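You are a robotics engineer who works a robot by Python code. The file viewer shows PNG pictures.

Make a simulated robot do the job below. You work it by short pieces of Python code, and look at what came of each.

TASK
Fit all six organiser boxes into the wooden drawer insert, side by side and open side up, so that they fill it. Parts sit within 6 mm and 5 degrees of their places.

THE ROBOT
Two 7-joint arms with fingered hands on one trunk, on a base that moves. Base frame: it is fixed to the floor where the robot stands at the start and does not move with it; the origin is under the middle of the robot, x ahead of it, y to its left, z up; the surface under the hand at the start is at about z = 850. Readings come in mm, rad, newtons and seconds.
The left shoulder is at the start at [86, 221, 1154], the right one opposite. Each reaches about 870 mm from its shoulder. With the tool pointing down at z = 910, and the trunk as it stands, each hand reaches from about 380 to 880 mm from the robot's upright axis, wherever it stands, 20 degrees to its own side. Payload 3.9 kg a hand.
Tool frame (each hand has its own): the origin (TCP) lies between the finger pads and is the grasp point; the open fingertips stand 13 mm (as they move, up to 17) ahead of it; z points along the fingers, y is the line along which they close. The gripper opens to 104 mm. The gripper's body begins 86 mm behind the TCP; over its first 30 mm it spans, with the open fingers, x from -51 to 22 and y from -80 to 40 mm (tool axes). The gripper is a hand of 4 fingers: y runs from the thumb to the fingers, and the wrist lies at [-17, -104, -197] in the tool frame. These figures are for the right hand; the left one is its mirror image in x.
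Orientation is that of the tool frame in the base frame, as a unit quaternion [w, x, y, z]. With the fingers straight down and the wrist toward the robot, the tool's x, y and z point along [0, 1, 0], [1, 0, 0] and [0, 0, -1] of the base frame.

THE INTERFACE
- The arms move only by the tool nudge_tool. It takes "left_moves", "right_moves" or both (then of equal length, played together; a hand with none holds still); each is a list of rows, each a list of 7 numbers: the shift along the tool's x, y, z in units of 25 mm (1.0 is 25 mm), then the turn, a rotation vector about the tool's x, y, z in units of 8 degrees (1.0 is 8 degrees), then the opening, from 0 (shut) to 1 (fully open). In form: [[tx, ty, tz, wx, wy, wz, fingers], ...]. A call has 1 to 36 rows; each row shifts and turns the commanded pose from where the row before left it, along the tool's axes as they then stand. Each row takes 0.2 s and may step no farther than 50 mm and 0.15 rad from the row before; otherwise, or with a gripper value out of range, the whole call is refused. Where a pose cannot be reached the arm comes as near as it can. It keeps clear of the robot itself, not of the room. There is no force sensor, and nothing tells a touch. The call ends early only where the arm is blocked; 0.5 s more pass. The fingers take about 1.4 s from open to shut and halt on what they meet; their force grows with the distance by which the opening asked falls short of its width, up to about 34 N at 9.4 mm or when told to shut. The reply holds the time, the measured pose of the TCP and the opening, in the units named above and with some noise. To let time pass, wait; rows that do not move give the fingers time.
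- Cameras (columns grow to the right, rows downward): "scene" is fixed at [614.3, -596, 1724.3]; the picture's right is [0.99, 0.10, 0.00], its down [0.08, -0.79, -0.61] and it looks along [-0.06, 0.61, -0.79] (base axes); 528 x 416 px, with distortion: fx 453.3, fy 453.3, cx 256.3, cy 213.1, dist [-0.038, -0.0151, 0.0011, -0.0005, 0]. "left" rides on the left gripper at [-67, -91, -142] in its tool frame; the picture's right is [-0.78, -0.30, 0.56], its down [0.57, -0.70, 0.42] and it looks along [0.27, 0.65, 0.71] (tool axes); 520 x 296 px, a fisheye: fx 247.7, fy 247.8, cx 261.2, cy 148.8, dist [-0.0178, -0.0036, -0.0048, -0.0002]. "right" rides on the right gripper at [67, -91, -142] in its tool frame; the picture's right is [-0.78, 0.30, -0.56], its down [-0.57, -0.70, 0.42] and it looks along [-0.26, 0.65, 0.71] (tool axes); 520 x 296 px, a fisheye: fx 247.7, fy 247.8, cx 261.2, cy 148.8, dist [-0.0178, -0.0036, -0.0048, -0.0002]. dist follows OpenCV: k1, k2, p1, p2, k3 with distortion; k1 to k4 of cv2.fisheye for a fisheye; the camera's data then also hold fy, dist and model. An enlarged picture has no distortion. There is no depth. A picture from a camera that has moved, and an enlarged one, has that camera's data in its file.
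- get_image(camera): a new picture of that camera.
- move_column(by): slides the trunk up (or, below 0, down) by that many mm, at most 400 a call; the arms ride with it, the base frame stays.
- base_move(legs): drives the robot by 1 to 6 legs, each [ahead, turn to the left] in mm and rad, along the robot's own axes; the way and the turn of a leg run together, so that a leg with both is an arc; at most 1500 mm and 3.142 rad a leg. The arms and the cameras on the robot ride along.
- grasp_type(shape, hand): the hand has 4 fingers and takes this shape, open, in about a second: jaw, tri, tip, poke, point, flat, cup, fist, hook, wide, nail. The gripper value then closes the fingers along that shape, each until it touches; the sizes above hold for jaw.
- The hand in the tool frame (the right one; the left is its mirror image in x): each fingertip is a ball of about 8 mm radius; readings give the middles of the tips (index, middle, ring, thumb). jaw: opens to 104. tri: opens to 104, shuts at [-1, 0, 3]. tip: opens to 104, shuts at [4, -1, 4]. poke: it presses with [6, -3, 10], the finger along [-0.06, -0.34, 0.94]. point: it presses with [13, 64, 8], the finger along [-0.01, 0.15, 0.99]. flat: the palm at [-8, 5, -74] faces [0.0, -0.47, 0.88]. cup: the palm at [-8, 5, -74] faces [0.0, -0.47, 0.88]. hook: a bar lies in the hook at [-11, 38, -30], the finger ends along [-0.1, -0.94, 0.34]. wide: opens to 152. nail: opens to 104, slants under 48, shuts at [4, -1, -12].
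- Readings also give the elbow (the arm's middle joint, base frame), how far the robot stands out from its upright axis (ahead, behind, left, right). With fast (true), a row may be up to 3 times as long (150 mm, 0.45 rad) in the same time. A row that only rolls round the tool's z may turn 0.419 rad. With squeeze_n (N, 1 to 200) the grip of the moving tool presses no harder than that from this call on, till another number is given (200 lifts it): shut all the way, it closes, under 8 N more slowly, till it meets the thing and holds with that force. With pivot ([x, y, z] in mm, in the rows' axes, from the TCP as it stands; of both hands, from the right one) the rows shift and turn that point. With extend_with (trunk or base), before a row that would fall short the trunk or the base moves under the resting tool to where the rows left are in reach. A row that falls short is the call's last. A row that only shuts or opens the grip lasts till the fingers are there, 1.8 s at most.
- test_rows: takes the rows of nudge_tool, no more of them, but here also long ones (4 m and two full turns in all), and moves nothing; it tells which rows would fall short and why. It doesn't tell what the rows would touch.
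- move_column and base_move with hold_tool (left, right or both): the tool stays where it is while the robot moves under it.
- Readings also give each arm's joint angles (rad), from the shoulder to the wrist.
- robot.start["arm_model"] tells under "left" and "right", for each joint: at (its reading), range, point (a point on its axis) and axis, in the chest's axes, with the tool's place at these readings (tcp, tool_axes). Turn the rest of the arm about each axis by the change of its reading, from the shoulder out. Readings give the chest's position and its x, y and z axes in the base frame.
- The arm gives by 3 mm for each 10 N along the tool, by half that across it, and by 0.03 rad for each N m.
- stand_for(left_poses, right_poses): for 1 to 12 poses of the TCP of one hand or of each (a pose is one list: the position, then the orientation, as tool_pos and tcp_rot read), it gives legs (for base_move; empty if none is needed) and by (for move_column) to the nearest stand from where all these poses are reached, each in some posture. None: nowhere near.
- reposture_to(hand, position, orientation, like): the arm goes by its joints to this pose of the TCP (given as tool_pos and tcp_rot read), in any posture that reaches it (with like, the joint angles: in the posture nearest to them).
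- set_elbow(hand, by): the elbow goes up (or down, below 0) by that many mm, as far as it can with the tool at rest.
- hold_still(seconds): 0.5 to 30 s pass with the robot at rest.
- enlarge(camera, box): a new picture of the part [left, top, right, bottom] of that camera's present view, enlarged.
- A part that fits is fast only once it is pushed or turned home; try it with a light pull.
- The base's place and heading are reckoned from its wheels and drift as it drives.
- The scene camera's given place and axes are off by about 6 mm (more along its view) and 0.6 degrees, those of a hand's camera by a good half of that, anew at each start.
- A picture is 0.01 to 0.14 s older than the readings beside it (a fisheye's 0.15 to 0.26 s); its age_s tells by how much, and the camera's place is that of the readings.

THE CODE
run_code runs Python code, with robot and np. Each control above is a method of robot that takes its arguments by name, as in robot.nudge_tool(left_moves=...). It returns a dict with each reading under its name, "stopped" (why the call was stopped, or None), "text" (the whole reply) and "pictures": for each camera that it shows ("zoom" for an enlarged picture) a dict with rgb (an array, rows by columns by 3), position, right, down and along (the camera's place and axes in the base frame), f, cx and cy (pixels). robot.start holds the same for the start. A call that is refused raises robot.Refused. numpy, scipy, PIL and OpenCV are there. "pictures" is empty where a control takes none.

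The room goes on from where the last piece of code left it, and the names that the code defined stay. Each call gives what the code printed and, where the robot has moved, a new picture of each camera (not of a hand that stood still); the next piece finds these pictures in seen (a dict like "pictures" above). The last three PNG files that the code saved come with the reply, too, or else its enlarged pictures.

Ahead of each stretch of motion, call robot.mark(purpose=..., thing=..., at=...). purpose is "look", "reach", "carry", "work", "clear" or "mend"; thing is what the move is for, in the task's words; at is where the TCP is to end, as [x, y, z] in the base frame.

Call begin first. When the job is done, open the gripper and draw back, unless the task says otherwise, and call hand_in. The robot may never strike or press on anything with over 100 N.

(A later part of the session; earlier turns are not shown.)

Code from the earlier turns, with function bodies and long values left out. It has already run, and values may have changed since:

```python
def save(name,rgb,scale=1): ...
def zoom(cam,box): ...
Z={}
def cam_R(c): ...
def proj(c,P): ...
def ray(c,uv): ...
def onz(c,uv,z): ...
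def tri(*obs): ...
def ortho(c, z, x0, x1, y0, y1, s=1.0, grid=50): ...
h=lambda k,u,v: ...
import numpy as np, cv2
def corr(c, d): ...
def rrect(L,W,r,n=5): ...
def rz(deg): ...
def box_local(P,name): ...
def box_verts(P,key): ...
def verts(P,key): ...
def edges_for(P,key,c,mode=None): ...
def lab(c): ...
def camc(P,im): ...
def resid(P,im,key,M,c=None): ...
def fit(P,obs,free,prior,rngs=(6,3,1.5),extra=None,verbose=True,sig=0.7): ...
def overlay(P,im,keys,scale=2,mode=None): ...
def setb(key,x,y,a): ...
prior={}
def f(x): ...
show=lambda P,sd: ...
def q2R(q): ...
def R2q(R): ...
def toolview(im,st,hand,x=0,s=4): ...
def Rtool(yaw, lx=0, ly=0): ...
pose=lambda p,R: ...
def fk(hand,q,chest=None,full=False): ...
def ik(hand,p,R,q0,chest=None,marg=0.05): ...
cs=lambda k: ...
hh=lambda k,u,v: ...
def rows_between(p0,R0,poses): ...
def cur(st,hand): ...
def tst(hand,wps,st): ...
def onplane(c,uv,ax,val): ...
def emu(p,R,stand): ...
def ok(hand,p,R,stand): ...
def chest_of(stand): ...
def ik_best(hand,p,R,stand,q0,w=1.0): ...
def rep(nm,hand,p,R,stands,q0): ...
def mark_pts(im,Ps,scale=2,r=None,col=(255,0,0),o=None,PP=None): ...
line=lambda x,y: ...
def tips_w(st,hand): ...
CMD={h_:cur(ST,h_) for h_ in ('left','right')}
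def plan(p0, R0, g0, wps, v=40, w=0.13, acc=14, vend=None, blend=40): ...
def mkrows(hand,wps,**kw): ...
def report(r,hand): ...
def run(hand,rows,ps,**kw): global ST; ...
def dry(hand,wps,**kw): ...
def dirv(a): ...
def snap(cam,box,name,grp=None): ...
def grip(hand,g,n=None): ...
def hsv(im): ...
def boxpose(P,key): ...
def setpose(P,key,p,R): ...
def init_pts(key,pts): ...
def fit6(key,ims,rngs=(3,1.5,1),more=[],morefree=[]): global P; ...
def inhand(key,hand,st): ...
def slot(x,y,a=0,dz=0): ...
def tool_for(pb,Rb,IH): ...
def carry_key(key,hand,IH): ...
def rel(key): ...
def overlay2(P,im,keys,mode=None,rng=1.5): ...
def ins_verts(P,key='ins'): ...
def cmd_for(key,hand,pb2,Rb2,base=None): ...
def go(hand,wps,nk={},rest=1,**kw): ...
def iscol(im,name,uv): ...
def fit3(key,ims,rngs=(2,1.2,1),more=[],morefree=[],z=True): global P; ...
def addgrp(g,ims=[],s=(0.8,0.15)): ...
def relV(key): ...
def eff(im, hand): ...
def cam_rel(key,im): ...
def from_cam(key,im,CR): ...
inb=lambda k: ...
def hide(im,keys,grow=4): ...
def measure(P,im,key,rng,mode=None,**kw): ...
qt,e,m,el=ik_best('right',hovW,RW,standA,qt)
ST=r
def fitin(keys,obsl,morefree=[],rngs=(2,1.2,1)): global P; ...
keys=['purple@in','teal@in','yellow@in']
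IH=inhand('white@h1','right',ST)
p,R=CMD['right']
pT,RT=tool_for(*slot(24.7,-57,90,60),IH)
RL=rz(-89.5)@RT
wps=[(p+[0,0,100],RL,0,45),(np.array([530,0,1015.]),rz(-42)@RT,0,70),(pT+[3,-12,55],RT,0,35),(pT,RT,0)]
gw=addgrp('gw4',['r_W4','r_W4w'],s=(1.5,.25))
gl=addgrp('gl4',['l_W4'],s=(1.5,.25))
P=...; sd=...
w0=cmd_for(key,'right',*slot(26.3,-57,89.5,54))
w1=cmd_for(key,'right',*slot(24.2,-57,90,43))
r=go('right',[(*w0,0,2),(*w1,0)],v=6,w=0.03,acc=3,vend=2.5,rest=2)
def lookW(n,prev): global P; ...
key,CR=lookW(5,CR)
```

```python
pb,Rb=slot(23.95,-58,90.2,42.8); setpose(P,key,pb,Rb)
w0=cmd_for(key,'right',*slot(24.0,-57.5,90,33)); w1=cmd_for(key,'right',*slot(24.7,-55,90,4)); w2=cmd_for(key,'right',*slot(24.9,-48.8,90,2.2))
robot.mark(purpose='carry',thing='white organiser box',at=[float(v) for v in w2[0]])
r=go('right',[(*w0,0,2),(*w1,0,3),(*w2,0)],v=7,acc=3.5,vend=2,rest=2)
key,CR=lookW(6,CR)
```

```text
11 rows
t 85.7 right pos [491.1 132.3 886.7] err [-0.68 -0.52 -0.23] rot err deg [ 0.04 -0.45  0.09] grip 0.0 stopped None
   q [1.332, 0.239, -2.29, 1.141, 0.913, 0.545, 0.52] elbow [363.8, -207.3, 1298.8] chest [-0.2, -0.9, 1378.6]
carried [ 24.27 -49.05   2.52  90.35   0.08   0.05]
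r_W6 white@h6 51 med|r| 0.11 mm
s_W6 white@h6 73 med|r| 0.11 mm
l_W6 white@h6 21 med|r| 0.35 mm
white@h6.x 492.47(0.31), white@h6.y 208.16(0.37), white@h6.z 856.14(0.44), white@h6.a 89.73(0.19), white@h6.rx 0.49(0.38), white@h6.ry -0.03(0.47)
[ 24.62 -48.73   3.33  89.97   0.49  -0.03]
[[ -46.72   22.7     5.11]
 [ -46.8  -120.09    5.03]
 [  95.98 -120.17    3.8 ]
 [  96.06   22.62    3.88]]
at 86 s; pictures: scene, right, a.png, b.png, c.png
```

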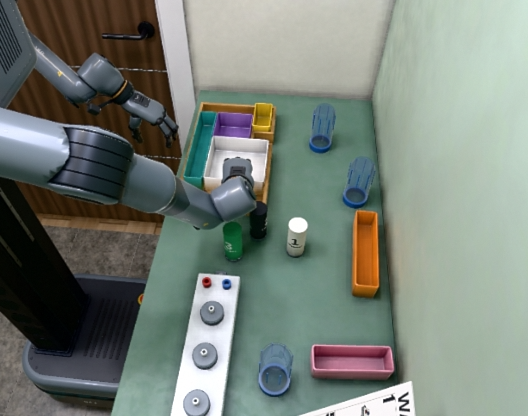

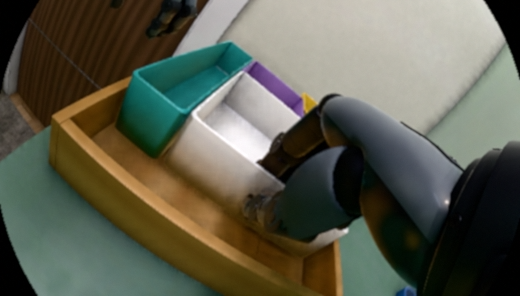

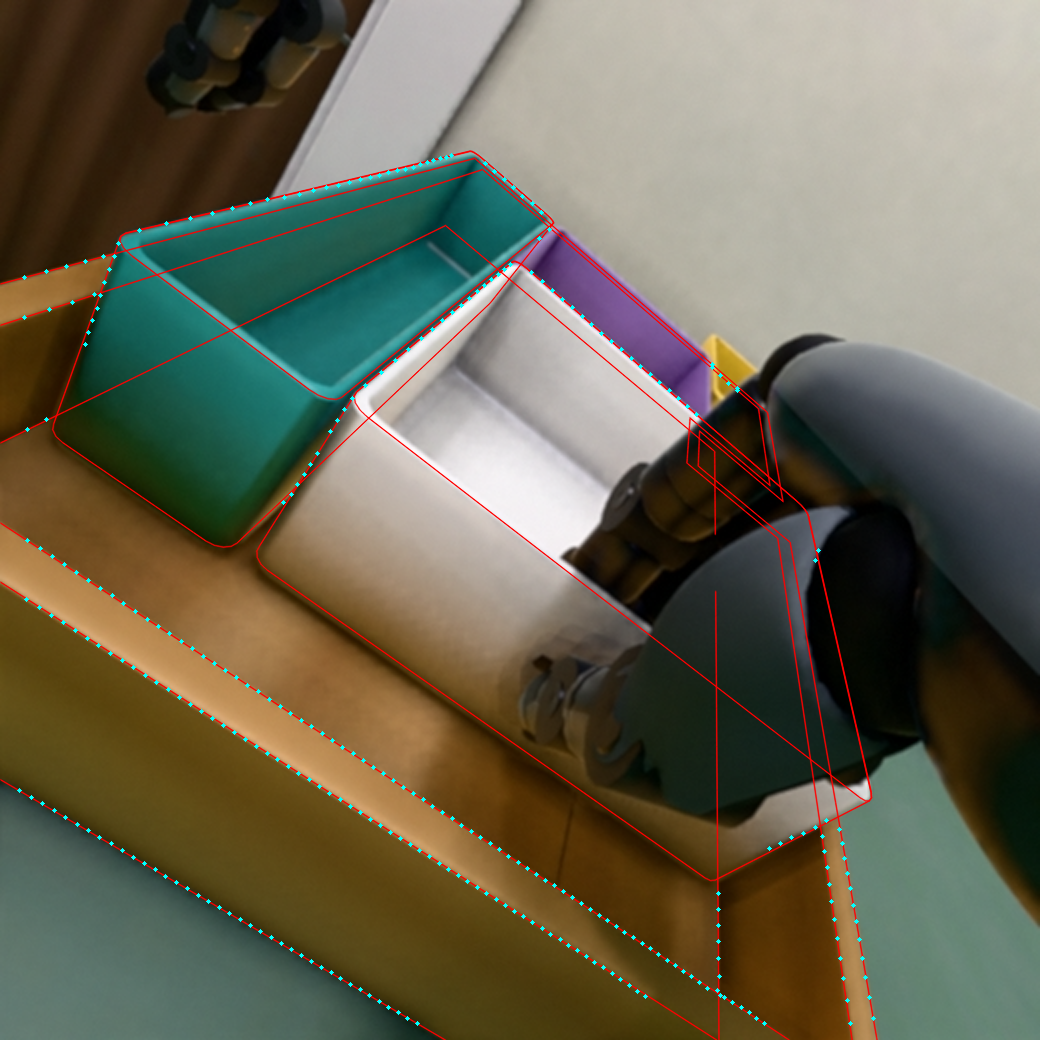

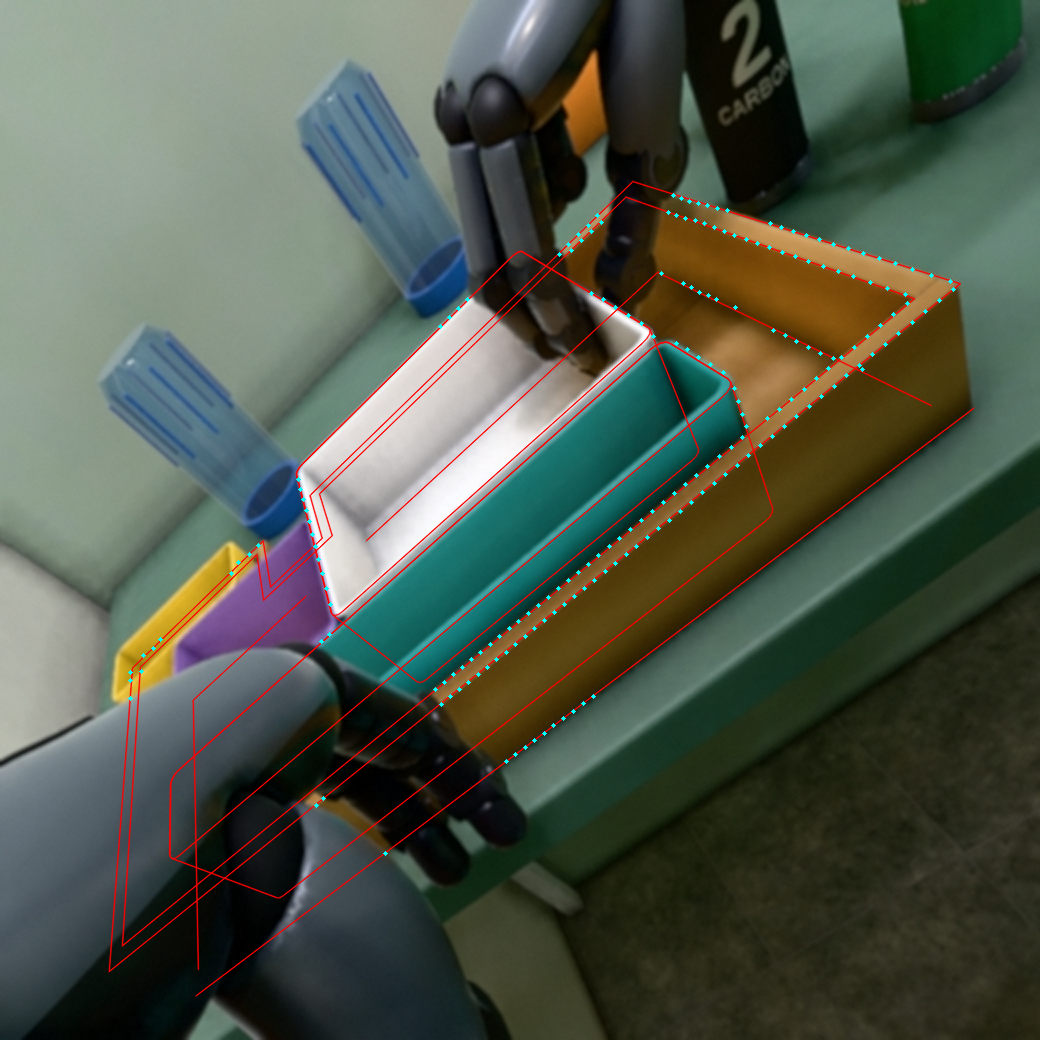

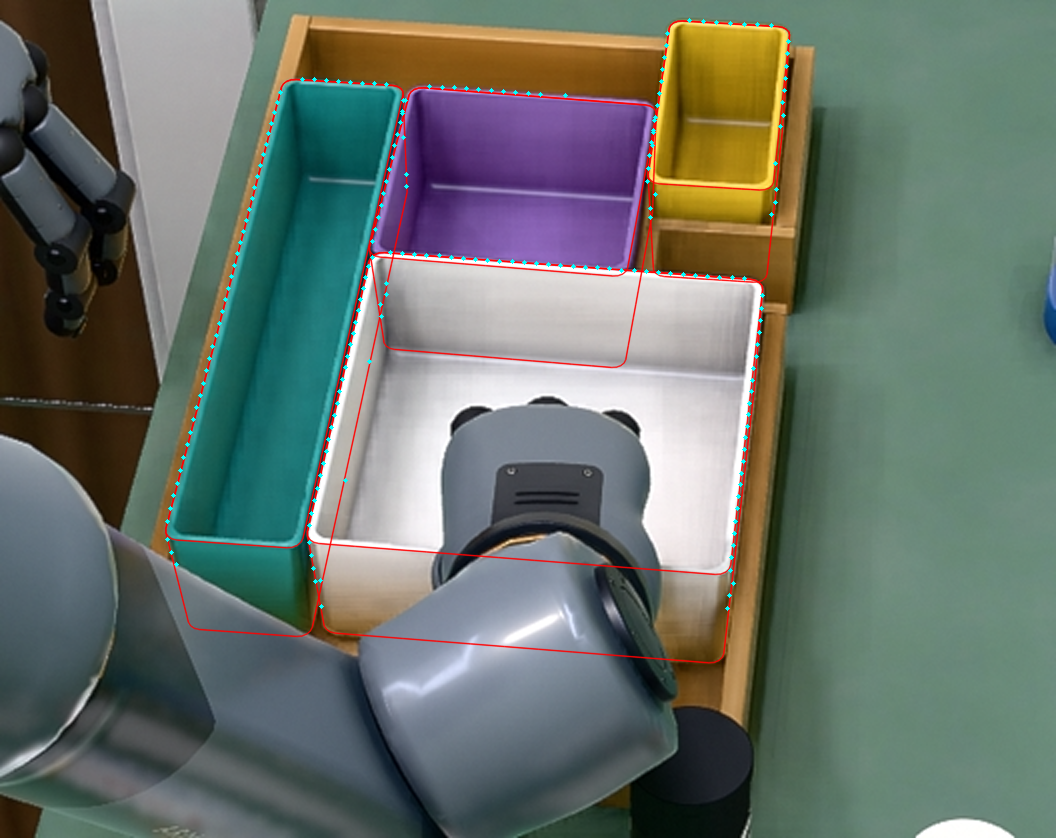

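```python
p,R=CMD['right']
r=go('right',[(p+[0.3,0.2,-1.4],R,0)],v=3,acc=3,rest=0)
robot.mark(purpose='clear',thing='white organiser box',at=[float(v) for v in p+[0,0,60]])
r=grip('right',0.25)
snap('scene',[175,100,295,220],'s_W7'); snap('right',[120,20,380,280],'r_W7')
setpose(P,'white@in',*slot(24.7,-48.8,90,1.3)); keys=['purple@in','teal@in','yellow@in','white@in']
save('a.png',overlay(P,Z['s_W7'],keys))
print('wall/floor',onz(cs('l_P1'),np.array([[235,650],[500,470],[815,258]])/2,0))
print('table back edge',onz(cs('s_T1'),np.array([[833,60],[860,380],[900,830]])/2,P['zt']))
def intool(k,hand,uv,x):
    c=cs(k); p,R=cur(Z[k]['st'],hand); d=R.T@ray(c,np.array(uv)/2)[0]; o=R.T@(c['position']-p); return o+d*(x-o[0])/d[0]
print('open 64: middle PIP',intool('s_Y1','left',(645,190),4),'index PIP',intool('s_Y1','left',(603,272),-16),'index DIP',intool('s_Y1','left',(602,335),-16),'middle DIP',intool('s_Y1','left',(626,262),4))
print('shut: middle PIP',intool('s_Y2','left',(620,255),4),'index PIP',intool('s_Y2','left',(581,328),-16),'index DIP',intool('s_Y2','left',(565,390),-16))
```

```text
1 rows
t 86.2 right pos [491.3 132.3 886.4] err [-0.78 -0.72  0.87] rot err deg [-0.08 -0.27  0.36] grip 0.0 stopped None
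   q [1.33, 0.237, -2.29, 1.14, 0.913, 0.546, 0.52] elbow [363.8, -207.3, 1298.8] chest [-0.3, -0.6, 1378.6]
t 87.7 right pos [492.3 133.1 885.6] err [0.22 0.08 0.07] rot err deg [ 0.04 -0.27  0.36] grip 26.1 stopped None
   q [1.328, 0.236, -2.292, 1.134, 0.913, 0.55, 0.52] elbow [366.6, -206.1, 1298.0] chest [-0.4, -0.4, 1378.6]
[[9.0, 20.2, 4.9], [-11.6, 21.6, 3.8], [-30.5, -7.1, -55.5], [0.3, -21.9, 2.7]]
wall/floor [[ 842.6   448.51    0.  ]
 [ 844.65 -208.31    0.  ]
 [ 843.14 -784.6     0.  ]]
table back edge [[863.42 545.1  848.22]
 [860.71 292.51 848.22]
 [858.65  20.28 848.22]]
open 64: middle PIP [  4.    68.26 -33.65] index PIP [-16.    56.   -29.29] index DIP [-16.    54.03  -3.9 ] middle DIP [ 4.   61.88 -5.8 ]
shut: middle PIP [  4.    62.82 -28.89] index PIP [-16.    51.37 -27.61] index DIP [-16.    45.55  -2.52]
at 88 s; pictures: scene, right, a.png
```

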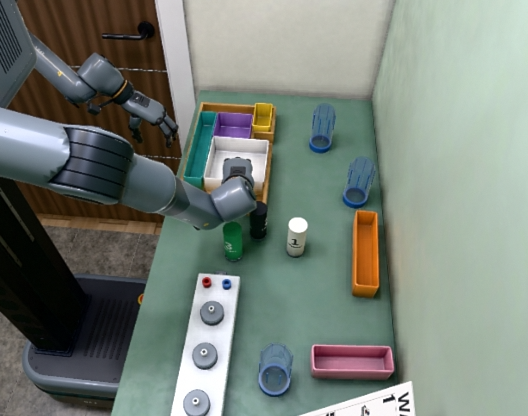

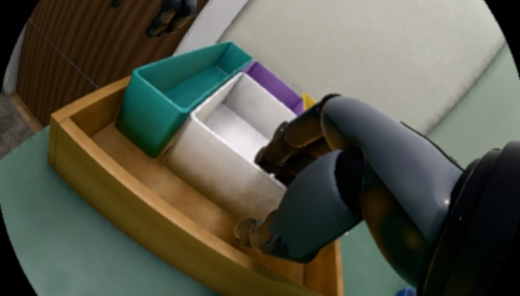

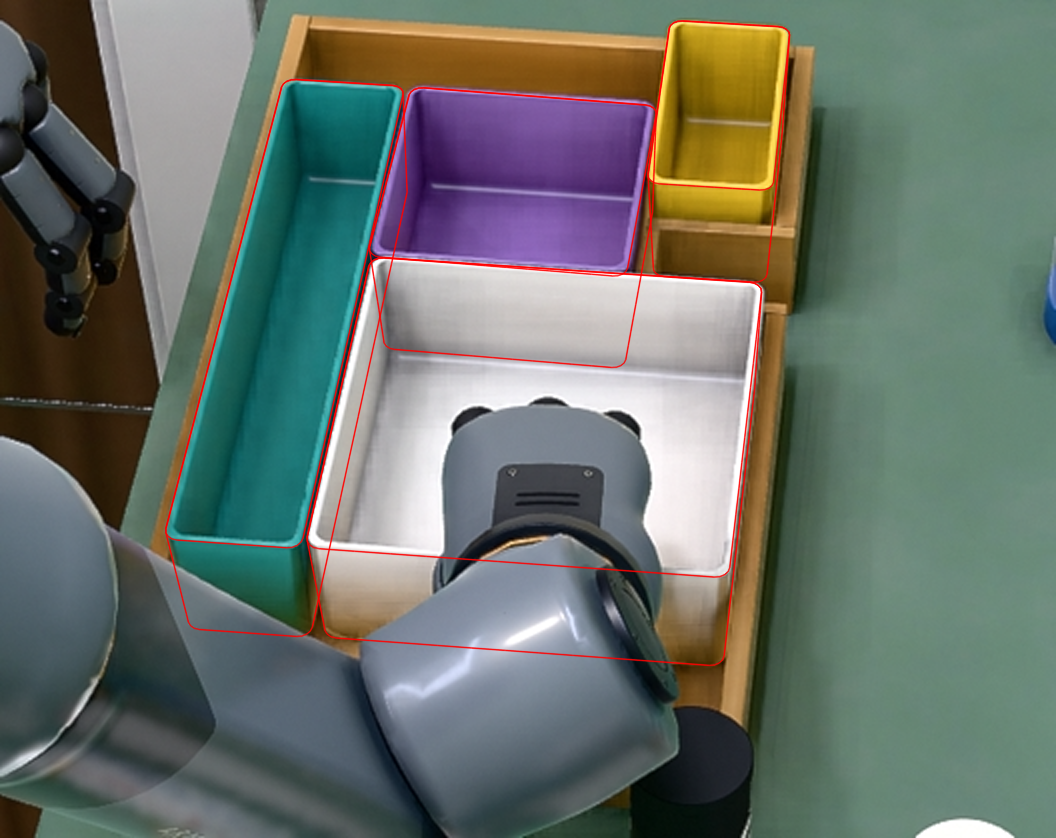

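```python
p,R=CMD['right']
RO=Rtool(P['orange.a']-90,-15)
preO=np.array([705,-24,1000.])
wps=[(p+[0,0,62],R,.25,30),(np.array([570,75,1015.]),Rtool(55,-17),.6,60),(preO,RO,.6)]
dry('right',wps,v=38,acc=12)
robot.mark(purpose='reach',thing='orange organiser box',at=[803,-26,888])
r=go('right',wps,v=38,acc=12,rest=1)
snap('scene',[175,95,295,215],'s_I3'); snap('scene',[205,95,285,160],'s_I3b'); snap('scene',[175,150,280,215],'s_I3c')
for k in ('s_I3','s_I3b','s_I3c'): Z[k]['loose']=False
fitin(keys,[(Z[i],k,'top') for i in ('s_I3','s_I3b','s_I3c') for k in keys],rngs=(1.0,0.8))
save('a.png',overlay2(P,Z['s_I3'],keys+['ins'],'top',1))
th=np.radians(30); sB=(130*np.sin(th)/th,130*(1-np.cos(th))/th,30,0); print(sB)
seq=[([760,-26,960],RO),([803,-26,888],RO),([760,-26,1000],RO),([560,60,1020],Rtool(55,-15)),([468,106,1000],Rtool(90,-15)),([468,106,905],Rtool(90,-15)),([468,106,1000],Rtool(90,-15)),
     ([620,-90,1040],Rtool(0,-5)),([764,-278,1000],Rtool(-86.5)),([764,-278,893],Rtool(-86.5)),([764,-270,1030],Rtool(-86.5)),([610,70,1030],Rtool(0)),([443,408,1000],Rtool(90)),([443,408,915],Rtool(90))]
p,R=CMD['right']; rows=rows_between(p,R,[(*emu(a,b,sB),.6) for a,b in seq])
print(robot.test_rows(right_moves=rows)['text'])
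for a,b in seq: rep('s','right',a,b,[(*sB[:3],229)],qt)
```

```text
18 every row is in reach
right fingertips at the last pose, as now bent (base frame): [[726.0, -16.0, 1001.0], [725.0, -36.0, 1002.0], [682.0, -53.0, 1051.0], [684.0, -23.0, 991.0]]
19 rows
t 91.5 right pos [ 705.1  -23.9 1001. ] err [0.1 0.1 1. ] rot err deg [0.16 0.12 0.01] grip 60.6 stopped None
   q [0.707, 0.276, -0.916, 1.222, -0.11, -0.998, 1.222] elbow [285.2, -253.4, 1175.1] chest [1.1, -0.3, 1378.2]
s_I3 purple@in 53 med|r| 0.33 mm
s_I3 teal@in 68 med|r| 0.12 mm
s_I3 yellow@in 39 med|r| 0.18 mm
s_I3 white@in 32 med|r| 0.14 mm
s_I3b purple@in 93 med|r| 0.09 mm
s_I3b teal@in 59 med|r| 0.05 mm
s_I3b yellow@in 73 med|r| 0.04 mm
s_I3b white@in 46 med|r| 0.07 mm
s_I3c teal@in 32 med|r| 0.06 mm
s_I3c white@in 25 med|r| 0.09 mm
purple@in [-0.43 75.55  1.41 -0.2 ] [np.float64(0.17), np.float64(0.49), np.float64(0.39), np.float64(0.28)]
teal@in [-75.79   0.47   1.3   90.11] [np.float64(0.14), np.float64(0.61), np.float64(0.4), np.float64(0.1)]
yellow@in [ 74.28 126.66   1.3   90.26] [np.float64(0.14), np.float64(0.52), np.float64(0.4), np.float64(0.28)]
white@in [ 25.5  -48.39   1.28  89.94] [np.float64(0.25), np.float64(0.44), np.float64(0.4), np.float64(0.25)]
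(np.float64(124.14085561167835), np.float64(33.26344200885781), 30, 0)
every row is in reach
right fingertips at the last pose, as now bent (base frame): [[474.0, 204.0, 911.0], [492.0, 192.0, 911.0], [486.0, 144.0, 969.0], [444.0, 130.0, 912.0]]
s         (np.float64(124.14085561167835), np.float64(33.26344200885781), 30, 229) err 0.0 marg 0.63 [-0.08  0.91 -0.56  1.89 -0.25 -1.09  1.54] [ 410. -312. 1186.]
s         (np.float64(124.14085561167835), np.float64(33.26344200885781), 30, 229) err 0.0 marg 0.99 [ 0.03  0.75 -0.58  1.52 -0.34 -0.89  1.57] [ 418. -268. 1156.]
s         (np.float64(124.14085561167835), np.float64(33.26344200885781), 30, 229) err 0.0 marg 0.52 [-0.11  0.88 -0.45  1.99 -0.19 -1.16  1.42] [ 402. -313. 1182.]
s         (np.float64(124.14085561167835), np.float64(33.26344200885781), 30, 229) err 0.0 marg 0.16 [-0.05  1.58 -0.94  2.35 -0.58 -0.48  1.72] [ 451. -370. 1356.]
s         (np.float64(124.14085561167835), np.float64(33.26344200885781), 30, 229) err 0.0 marg 0.23 [ 0.33  1.5  -1.32  2.29 -0.64 -0.09  1.43] [ 487. -342. 1338.]
s         (np.float64(124.14085561167835), np.float64(33.26344200885781), 30, 229) err 0.0 marg 0.54 [ 0.08  1.2  -1.15  1.97 -0.79  0.02  1.38] [ 451. -336. 1250.]
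s         (np.float64(124.14085561167835), np.float64(33.26344200885781), 30, 229) err 0.0 marg 0.23 [ 0.33  1.5  -1.32  2.29 -0.64 -0.09  1.43] [ 487. -342. 1338.]
s         (np.float64(124.14085561167835), np.float64(33.26344200885781), 30, 229) err 0.0 marg 0.02 [-0.67  0.89 -0.15  2.49 -0.08 -1.21  1.22] [ 280. -377. 1228.]
s         (np.float64(124.14085561167835), np.float64(33.26344200885781), 30, 229) err 0.0 marg 0.41 [ 0.06  1.45 -0.56  1.78  0.89 -1.6   2.45] [ 469. -354. 1330.]
s         (np.float64(124.14085561167835), np.float64(33.26344200885781), 30, 229) err 0.0 marg 0.37 [-0.    0.64 -0.06  1.37  0.06 -1.64  2.  ] [ 408. -259. 1144.]
s         (np.float64(124.14085561167835), np.float64(33.26344200885781), 30, 229) err 0.0 marg 0.35 [ 0.04  1.49 -0.49  1.84  0.93 -1.66  2.45] [ 468. -357. 1342.]
s         (np.float64(124.14085561167835), np.float64(33.26344200885781), 30, 229) err 0.0 marg 0.16 [ 0.13  0.95 -0.81  2.35  0.06 -1.64  1.58] [ 454. -290. 1196.]
s         (np.float64(124.14085561167835), np.float64(33.26344200885781), 30, 229) err 0.0 marg 0.78 [ 0.89  0.38 -1.33  1.73  0.61 -0.94  0.56] [ 532.  -39. 1214.]
s         (np.float64(124.14085561167835), np.float64(33.26344200885781), 30, 229) err 0.0 marg 0.67 [ 0.74  0.27 -1.35  1.51  0.5  -0.8   0.47] [ 494.  -40. 1173.]
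at 92 s; pictures: scene, right, a.png
```

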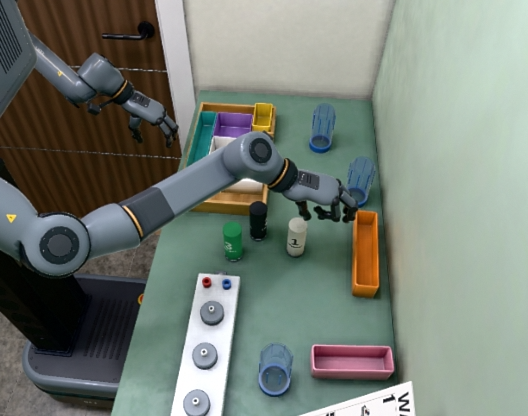

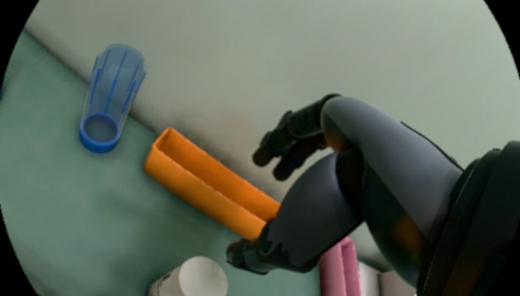

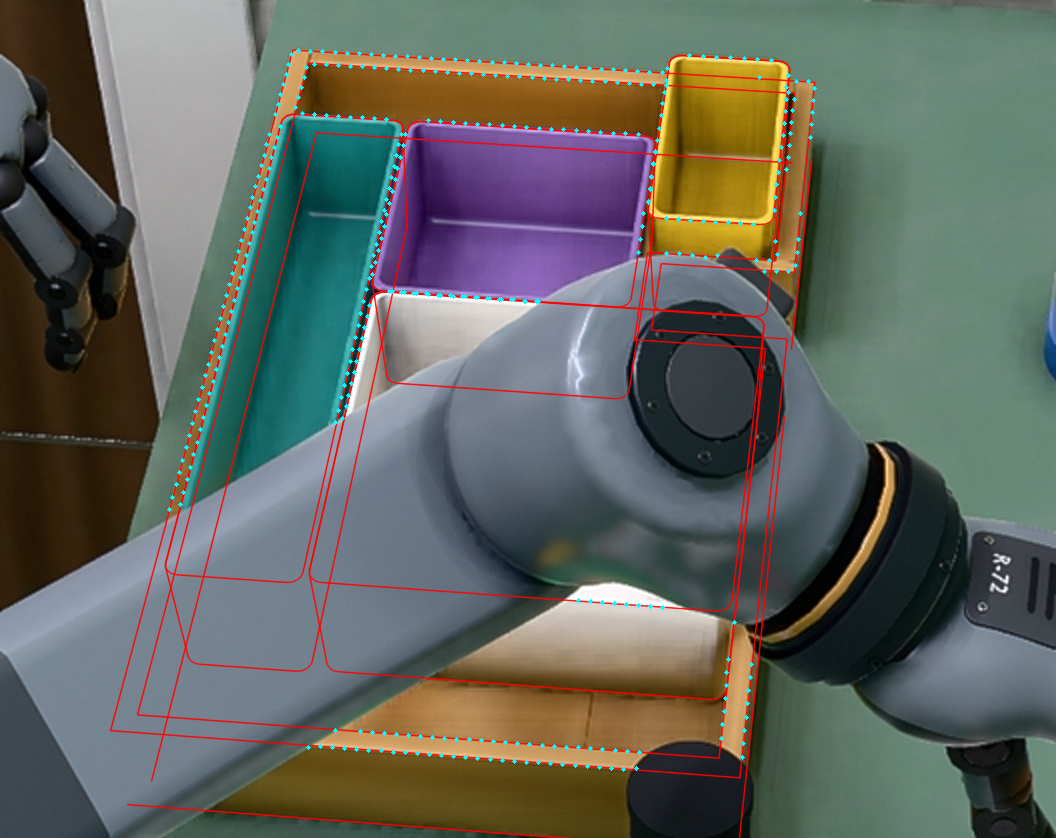

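```python
def arc(s,deg):
    t=np.radians(deg); return (s*np.sin(t)/t,s*(1-np.cos(t))/t,deg,0)
seq=[([760,-26,960],RO),([803,-26,888],RO),([770,-26,1010],RO),([620,110,1020],Rtool(50,-15)),([468,106,990],Rtool(90,-15)),([468,106,905],Rtool(90,-15)),([468,106,990],Rtool(90,-15)),
     ([690,-40,1030],Rtool(0,-5)),([764,-278,1000],Rtool(-86.5)),([764,-278,893],Rtool(-86.5)),([764,-270,1030],Rtool(-86.5)),([650,90,1040],Rtool(0)),([443,408,1000],Rtool(90)),([443,408,915],Rtool(90))]
for s_,d_ in [(100,30),(100,25),(80,25),(110,20),(70,30)]:
    sB=arc(s_,d_); rows=rows_between(p_:=CMD['right'][0],CMD['right'][1],[(*emu(a,b,sB),.6) for a,b in seq])
    ms=[]; q=np.array(ST['right_joint angles'])
    for a,b in seq:
        q,e,m,el=ik_best('right',np.array(a,float),b,(*sB[:3],229),q); ms.append('%.2f/%.1f'%(m,q[3]))
    print(s_,d_,robot.test_rows(right_moves=rows)['text'].split('\n')[0]); print('   ',ms)
```

```text
100 30 every row is in reach
    ['0.72/1.8', '1.01/1.4', '0.65/1.9', '0.30/2.2', '0.21/2.3', '0.56/2.0', '0.36/2.2', '0.28/2.2', '0.46/1.7', '0.55/1.4', '0.47/1.8', '0.32/2.2', '0.80/1.7', '0.67/1.4']
100 25 every row is in reach
    ['0.78/1.7', '0.93/1.3', '0.71/1.8', '0.35/2.2', '0.24/2.3', '0.57/1.9', '0.39/2.1', '0.32/2.2', '0.38/1.6', '0.51/1.3', '0.39/1.7', '0.38/2.1', '0.70/1.6', '0.56/1.3']
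80 25 every row is in reach
    ['0.86/1.7', '0.91/1.3', '0.77/1.7', '0.40/2.1', '0.21/2.3', '0.48/2.0', '0.45/2.1', '0.38/2.1', '0.42/1.5', '0.53/1.2', '0.39/1.6', '0.44/2.1', '0.70/1.5', '0.56/1.3']
110 20 every row is in reach
    ['0.83/1.7', '0.87/1.3', '0.74/1.8', '0.38/2.1', '0.18/2.3', '0.46/2.1', '0.34/2.2', '0.36/2.2', '0.30/1.6', '0.47/1.3', '0.30/1.7', '0.42/2.1', '0.56/1.5', '0.45/1.3']
70 30 every row is in reach
    ['0.82/1.7', '0.97/1.3', '0.75/1.8', '0.38/2.1', '0.27/2.2', '0.57/1.9', '0.43/2.1', '0.37/2.1', '0.46/1.6', '0.57/1.2', '0.40/1.6', '0.40/2.1', '0.81/1.6', '0.67/1.4']
at 92 s; pictures: scene
```

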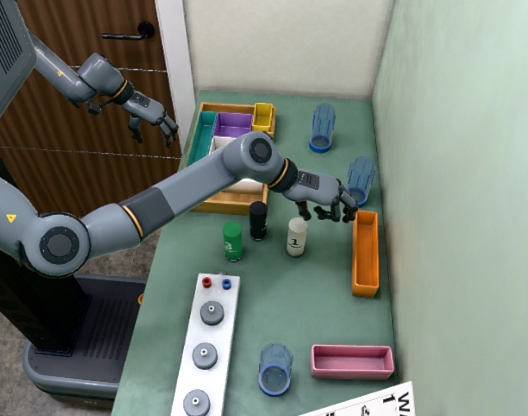

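```python
robot.mark(purpose='reach',thing='orange organiser box',at=[803,-26,888])
r=robot.base_move(legs=[[70,float(np.radians(28))]],hold_tool='right'); ST=r
print(r['text']); report(r,'right')
```

```text
clock: 96.4
left_tool_pos: [174.0, 375.5, 891.8]
left_tcp_rot: [0.001, 0.517, 0.856, -0.002]
left_grip_width: 62.7
left_shape: tri
left_fingertips: [[-10.1, 39.4, 4.3], [10.9, 40.4, 3.0], [29.3, -7.5, -53.9], [-0.2, -39.5, 3.0]]
left_joint angles: [-0.902, 0.744, -0.414, 2.236, -0.354, -0.59, 0.897]
left_elbow: [-234.2, 293.3, 1239.8]
right_tool_pos: [703.6, -28.7, 1000.1]
right_tcp_rot: [0.095, 0.722, 0.679, 0.09]
right_grip_width: 60.6
right_shape: tri
right_fingertips: [[10.2, 39.3, 4.4], [-10.9, 38.1, 3.6], [-30.4, -7.6, -53.7], [0.5, -40.5, 3.2]]
right_joint angles: [0.016, 0.871, -0.56, 1.955, -0.183, -1.208, 1.44]
right_elbow: [355.8, -321.1, 1178.5]
trunk travel left (down, up): [-830.0, 110.0]
robot x, y, heading: [65.8, 14.9, 0.483]
stands out: [596.0, 242.0, 460.0, 515.0]
chest position: [66.1, 15.7, 1377.8]
chest axes: [[0.8857, 0.4642, 0.0002], [-0.4642, 0.8857, 0.0001], [-0.0002, -0.0002, 1.0]]
t 96.4 right pos [ 703.6  -28.7 1000.1] err [-1.4 -4.7  0.1] rot err deg [ 0.05 -0.05 -0.42] grip 60.6 stopped None
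   q [0.016, 0.871, -0.56, 1.955, -0.183, -1.208, 1.44] elbow [355.8, -321.1, 1178.5] chest [66.1, 15.7, 1377.8]
at 96 s; pictures: scene, right, left
```

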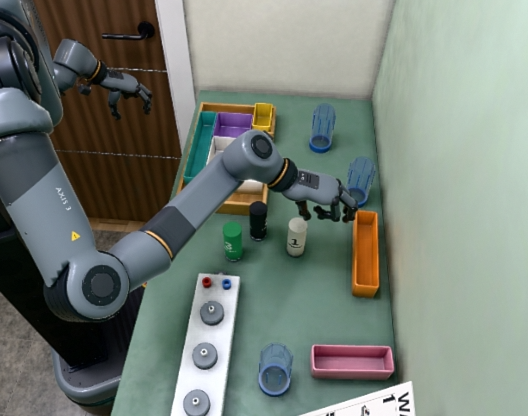

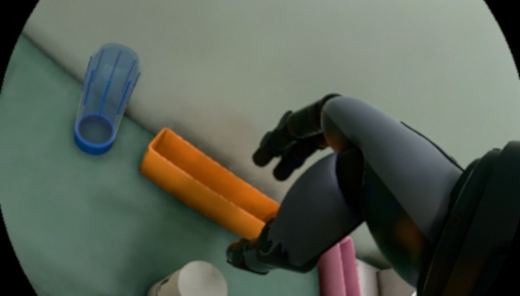

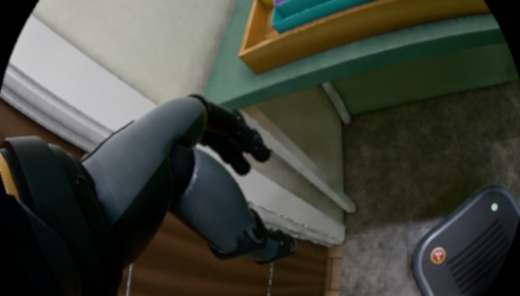

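```python
import inspect
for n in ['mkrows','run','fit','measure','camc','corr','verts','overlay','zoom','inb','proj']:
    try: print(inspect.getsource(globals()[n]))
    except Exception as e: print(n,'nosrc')
print({k:round(v,2) for k,v in P.items() if k.startswith(('orange','pink','scene','right','left','ins','z','ft'))})
print(ST['text'])
print(list(Z.keys()))
r=robot.get_image(camera='right'); save('a.png',r['pictures']['right']['rgb'],2)
r=robot.get_image(camera='scene'); save('b.png',r['pictures']['scene']['rgb'],2)
r=robot.get_image(camera='left'); save('c.png',r['pictures']['left']['rgb'],2)
```

```text
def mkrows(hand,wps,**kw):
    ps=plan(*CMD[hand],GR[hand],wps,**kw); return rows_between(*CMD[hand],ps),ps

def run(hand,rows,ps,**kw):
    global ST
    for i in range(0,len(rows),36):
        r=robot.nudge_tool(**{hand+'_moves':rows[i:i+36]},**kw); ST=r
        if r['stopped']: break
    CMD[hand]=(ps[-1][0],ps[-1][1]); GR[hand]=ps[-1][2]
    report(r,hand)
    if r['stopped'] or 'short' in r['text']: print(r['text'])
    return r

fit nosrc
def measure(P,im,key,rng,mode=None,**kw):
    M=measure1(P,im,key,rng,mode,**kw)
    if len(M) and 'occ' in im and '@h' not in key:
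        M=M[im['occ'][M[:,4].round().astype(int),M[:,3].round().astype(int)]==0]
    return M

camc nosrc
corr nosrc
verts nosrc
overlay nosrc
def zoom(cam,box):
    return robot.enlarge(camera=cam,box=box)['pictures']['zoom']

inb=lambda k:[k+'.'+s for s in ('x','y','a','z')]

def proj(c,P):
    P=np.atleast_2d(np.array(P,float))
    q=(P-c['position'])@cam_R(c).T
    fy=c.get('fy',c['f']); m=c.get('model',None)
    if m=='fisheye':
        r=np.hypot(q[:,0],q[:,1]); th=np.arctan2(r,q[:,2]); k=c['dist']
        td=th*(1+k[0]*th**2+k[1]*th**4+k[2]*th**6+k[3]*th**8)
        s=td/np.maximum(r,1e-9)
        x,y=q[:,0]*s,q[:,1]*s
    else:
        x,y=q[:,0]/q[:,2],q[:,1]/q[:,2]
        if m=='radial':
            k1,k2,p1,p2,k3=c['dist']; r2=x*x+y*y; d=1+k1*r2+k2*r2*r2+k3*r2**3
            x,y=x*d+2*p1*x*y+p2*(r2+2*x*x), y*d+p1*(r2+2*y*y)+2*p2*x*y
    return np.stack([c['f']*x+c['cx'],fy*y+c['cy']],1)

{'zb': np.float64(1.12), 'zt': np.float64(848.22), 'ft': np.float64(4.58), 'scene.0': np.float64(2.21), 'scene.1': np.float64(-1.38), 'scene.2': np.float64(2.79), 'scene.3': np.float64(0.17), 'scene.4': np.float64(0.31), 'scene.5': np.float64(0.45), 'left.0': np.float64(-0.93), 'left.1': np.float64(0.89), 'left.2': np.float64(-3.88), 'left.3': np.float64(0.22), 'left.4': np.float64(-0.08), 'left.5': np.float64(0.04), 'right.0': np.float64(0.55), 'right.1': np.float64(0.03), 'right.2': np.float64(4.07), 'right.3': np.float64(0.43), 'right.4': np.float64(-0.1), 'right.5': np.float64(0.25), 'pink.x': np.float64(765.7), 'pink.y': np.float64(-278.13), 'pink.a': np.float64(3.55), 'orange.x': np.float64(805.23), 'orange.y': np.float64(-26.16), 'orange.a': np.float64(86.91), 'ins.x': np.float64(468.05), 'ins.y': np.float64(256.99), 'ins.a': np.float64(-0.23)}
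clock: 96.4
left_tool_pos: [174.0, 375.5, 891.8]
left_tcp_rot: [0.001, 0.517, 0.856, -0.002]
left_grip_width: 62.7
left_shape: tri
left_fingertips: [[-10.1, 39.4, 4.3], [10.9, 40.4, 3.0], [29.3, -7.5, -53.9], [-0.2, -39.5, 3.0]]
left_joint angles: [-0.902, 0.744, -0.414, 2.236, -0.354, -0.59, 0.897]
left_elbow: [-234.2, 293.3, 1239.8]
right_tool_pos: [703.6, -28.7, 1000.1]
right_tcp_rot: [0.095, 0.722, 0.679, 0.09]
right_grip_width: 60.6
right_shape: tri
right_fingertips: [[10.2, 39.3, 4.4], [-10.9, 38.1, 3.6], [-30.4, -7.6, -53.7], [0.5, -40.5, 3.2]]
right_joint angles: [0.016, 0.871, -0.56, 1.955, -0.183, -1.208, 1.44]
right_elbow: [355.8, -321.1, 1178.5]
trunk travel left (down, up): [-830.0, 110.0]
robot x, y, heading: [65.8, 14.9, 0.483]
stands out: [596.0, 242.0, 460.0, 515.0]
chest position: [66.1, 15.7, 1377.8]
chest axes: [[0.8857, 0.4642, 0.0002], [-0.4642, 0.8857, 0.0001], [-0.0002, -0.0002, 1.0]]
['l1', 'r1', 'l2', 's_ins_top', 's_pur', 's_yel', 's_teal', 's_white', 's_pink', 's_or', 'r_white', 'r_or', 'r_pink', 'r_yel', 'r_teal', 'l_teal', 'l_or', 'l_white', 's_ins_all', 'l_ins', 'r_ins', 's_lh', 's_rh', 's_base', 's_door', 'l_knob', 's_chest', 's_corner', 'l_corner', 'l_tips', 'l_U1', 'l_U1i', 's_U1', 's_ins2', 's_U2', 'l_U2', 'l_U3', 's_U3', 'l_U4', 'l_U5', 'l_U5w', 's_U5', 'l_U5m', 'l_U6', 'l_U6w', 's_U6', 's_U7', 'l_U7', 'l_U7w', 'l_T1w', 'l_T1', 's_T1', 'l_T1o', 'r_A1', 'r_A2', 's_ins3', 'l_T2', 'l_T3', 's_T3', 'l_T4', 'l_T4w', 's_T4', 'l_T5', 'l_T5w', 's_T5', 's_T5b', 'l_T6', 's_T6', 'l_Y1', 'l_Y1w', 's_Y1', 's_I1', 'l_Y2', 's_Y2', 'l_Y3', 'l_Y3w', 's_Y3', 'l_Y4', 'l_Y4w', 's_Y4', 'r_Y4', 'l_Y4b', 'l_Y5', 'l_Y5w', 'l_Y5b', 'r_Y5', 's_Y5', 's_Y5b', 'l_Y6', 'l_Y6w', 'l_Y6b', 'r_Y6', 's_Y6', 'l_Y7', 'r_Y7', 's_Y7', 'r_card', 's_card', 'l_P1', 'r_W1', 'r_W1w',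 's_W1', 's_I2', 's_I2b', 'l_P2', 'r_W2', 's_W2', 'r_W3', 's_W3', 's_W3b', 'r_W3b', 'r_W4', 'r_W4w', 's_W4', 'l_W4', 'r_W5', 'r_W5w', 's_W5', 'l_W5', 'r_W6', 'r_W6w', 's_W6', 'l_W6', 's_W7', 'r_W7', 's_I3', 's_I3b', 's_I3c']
at 96 s; pictures: a.png, b.png, c.png
```

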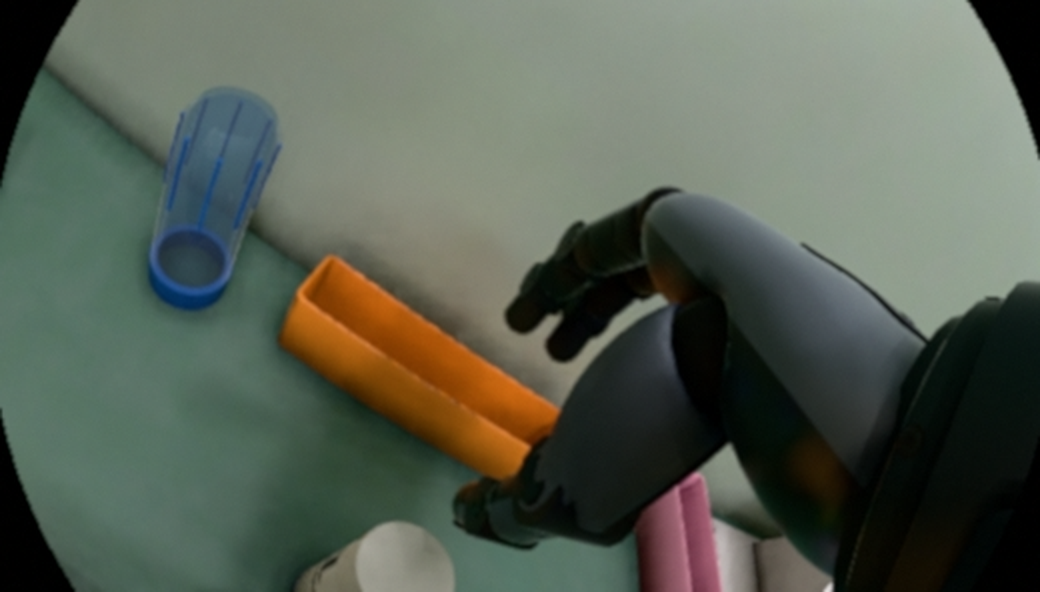

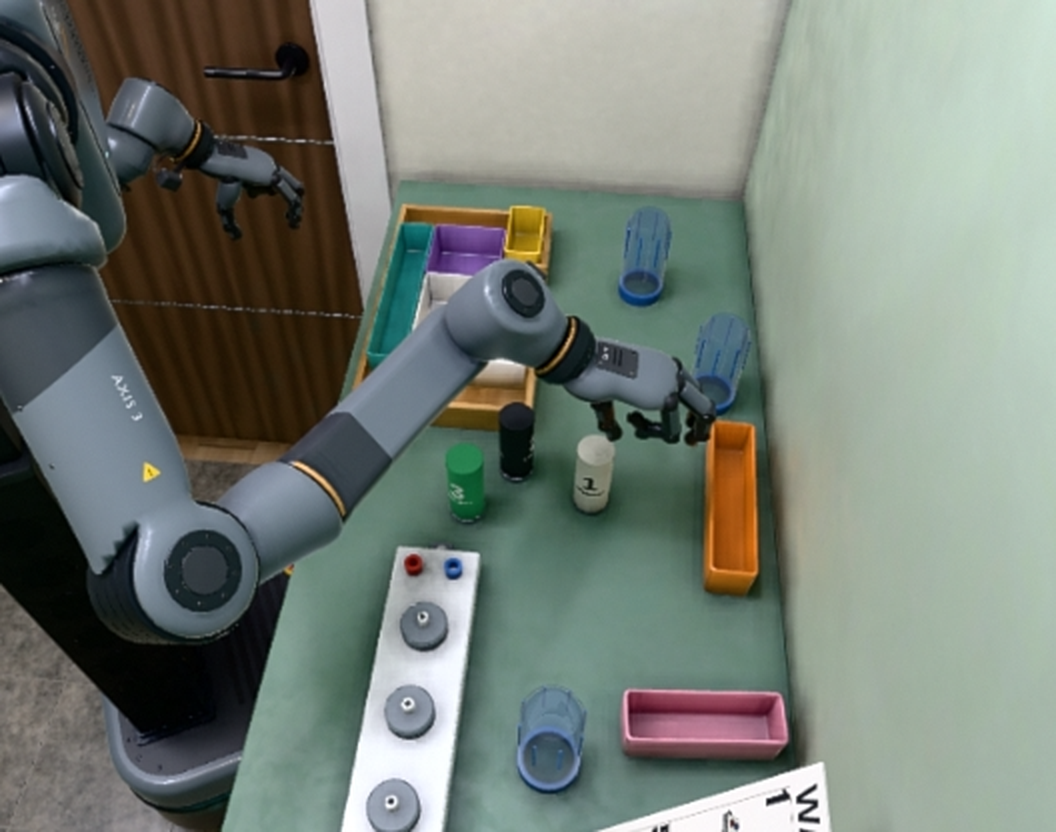

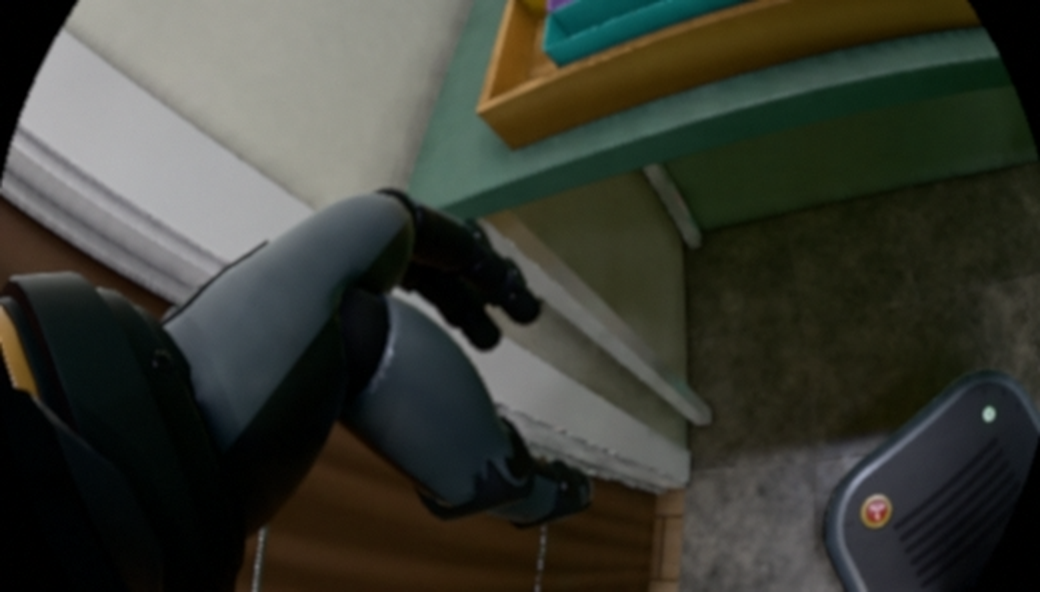

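```python
CMD['right']=cur(ST,'right'); CMD['left']=cur(ST,'left')
snap('right',[120,110,300,250],'r_O1'); snap('right',[60,20,380,296],'r_O1w'); snap('left',[220,0,500,110],'l_O1'); snap('scene',[270,150,400,300],'s_O1')
save('a.png',overlay(P,Z['r_O1w'],['orange','pink'])); save('b.png',overlay(P,Z['l_O1'],['ins','teal@in']))
o=overlay(P,Z['s_O1'],['orange']); o=mark_pts(Z['s_O1'],tips_w(ST,'right'),r=8,o=o); save('c.png',o)
print([ (k,Z[k]['rgb'].shape) for k in ['r_O1','r_O1w','l_O1','s_O1']])
```

```text
[('r_O1', (520, 520, 3)), ('r_O1w', (520, 520, 3)), ('l_O1', (520, 520, 3)), ('s_O1', (419, 528, 3))]
at 96 s; pictures: a.png, b.png, c.png
```

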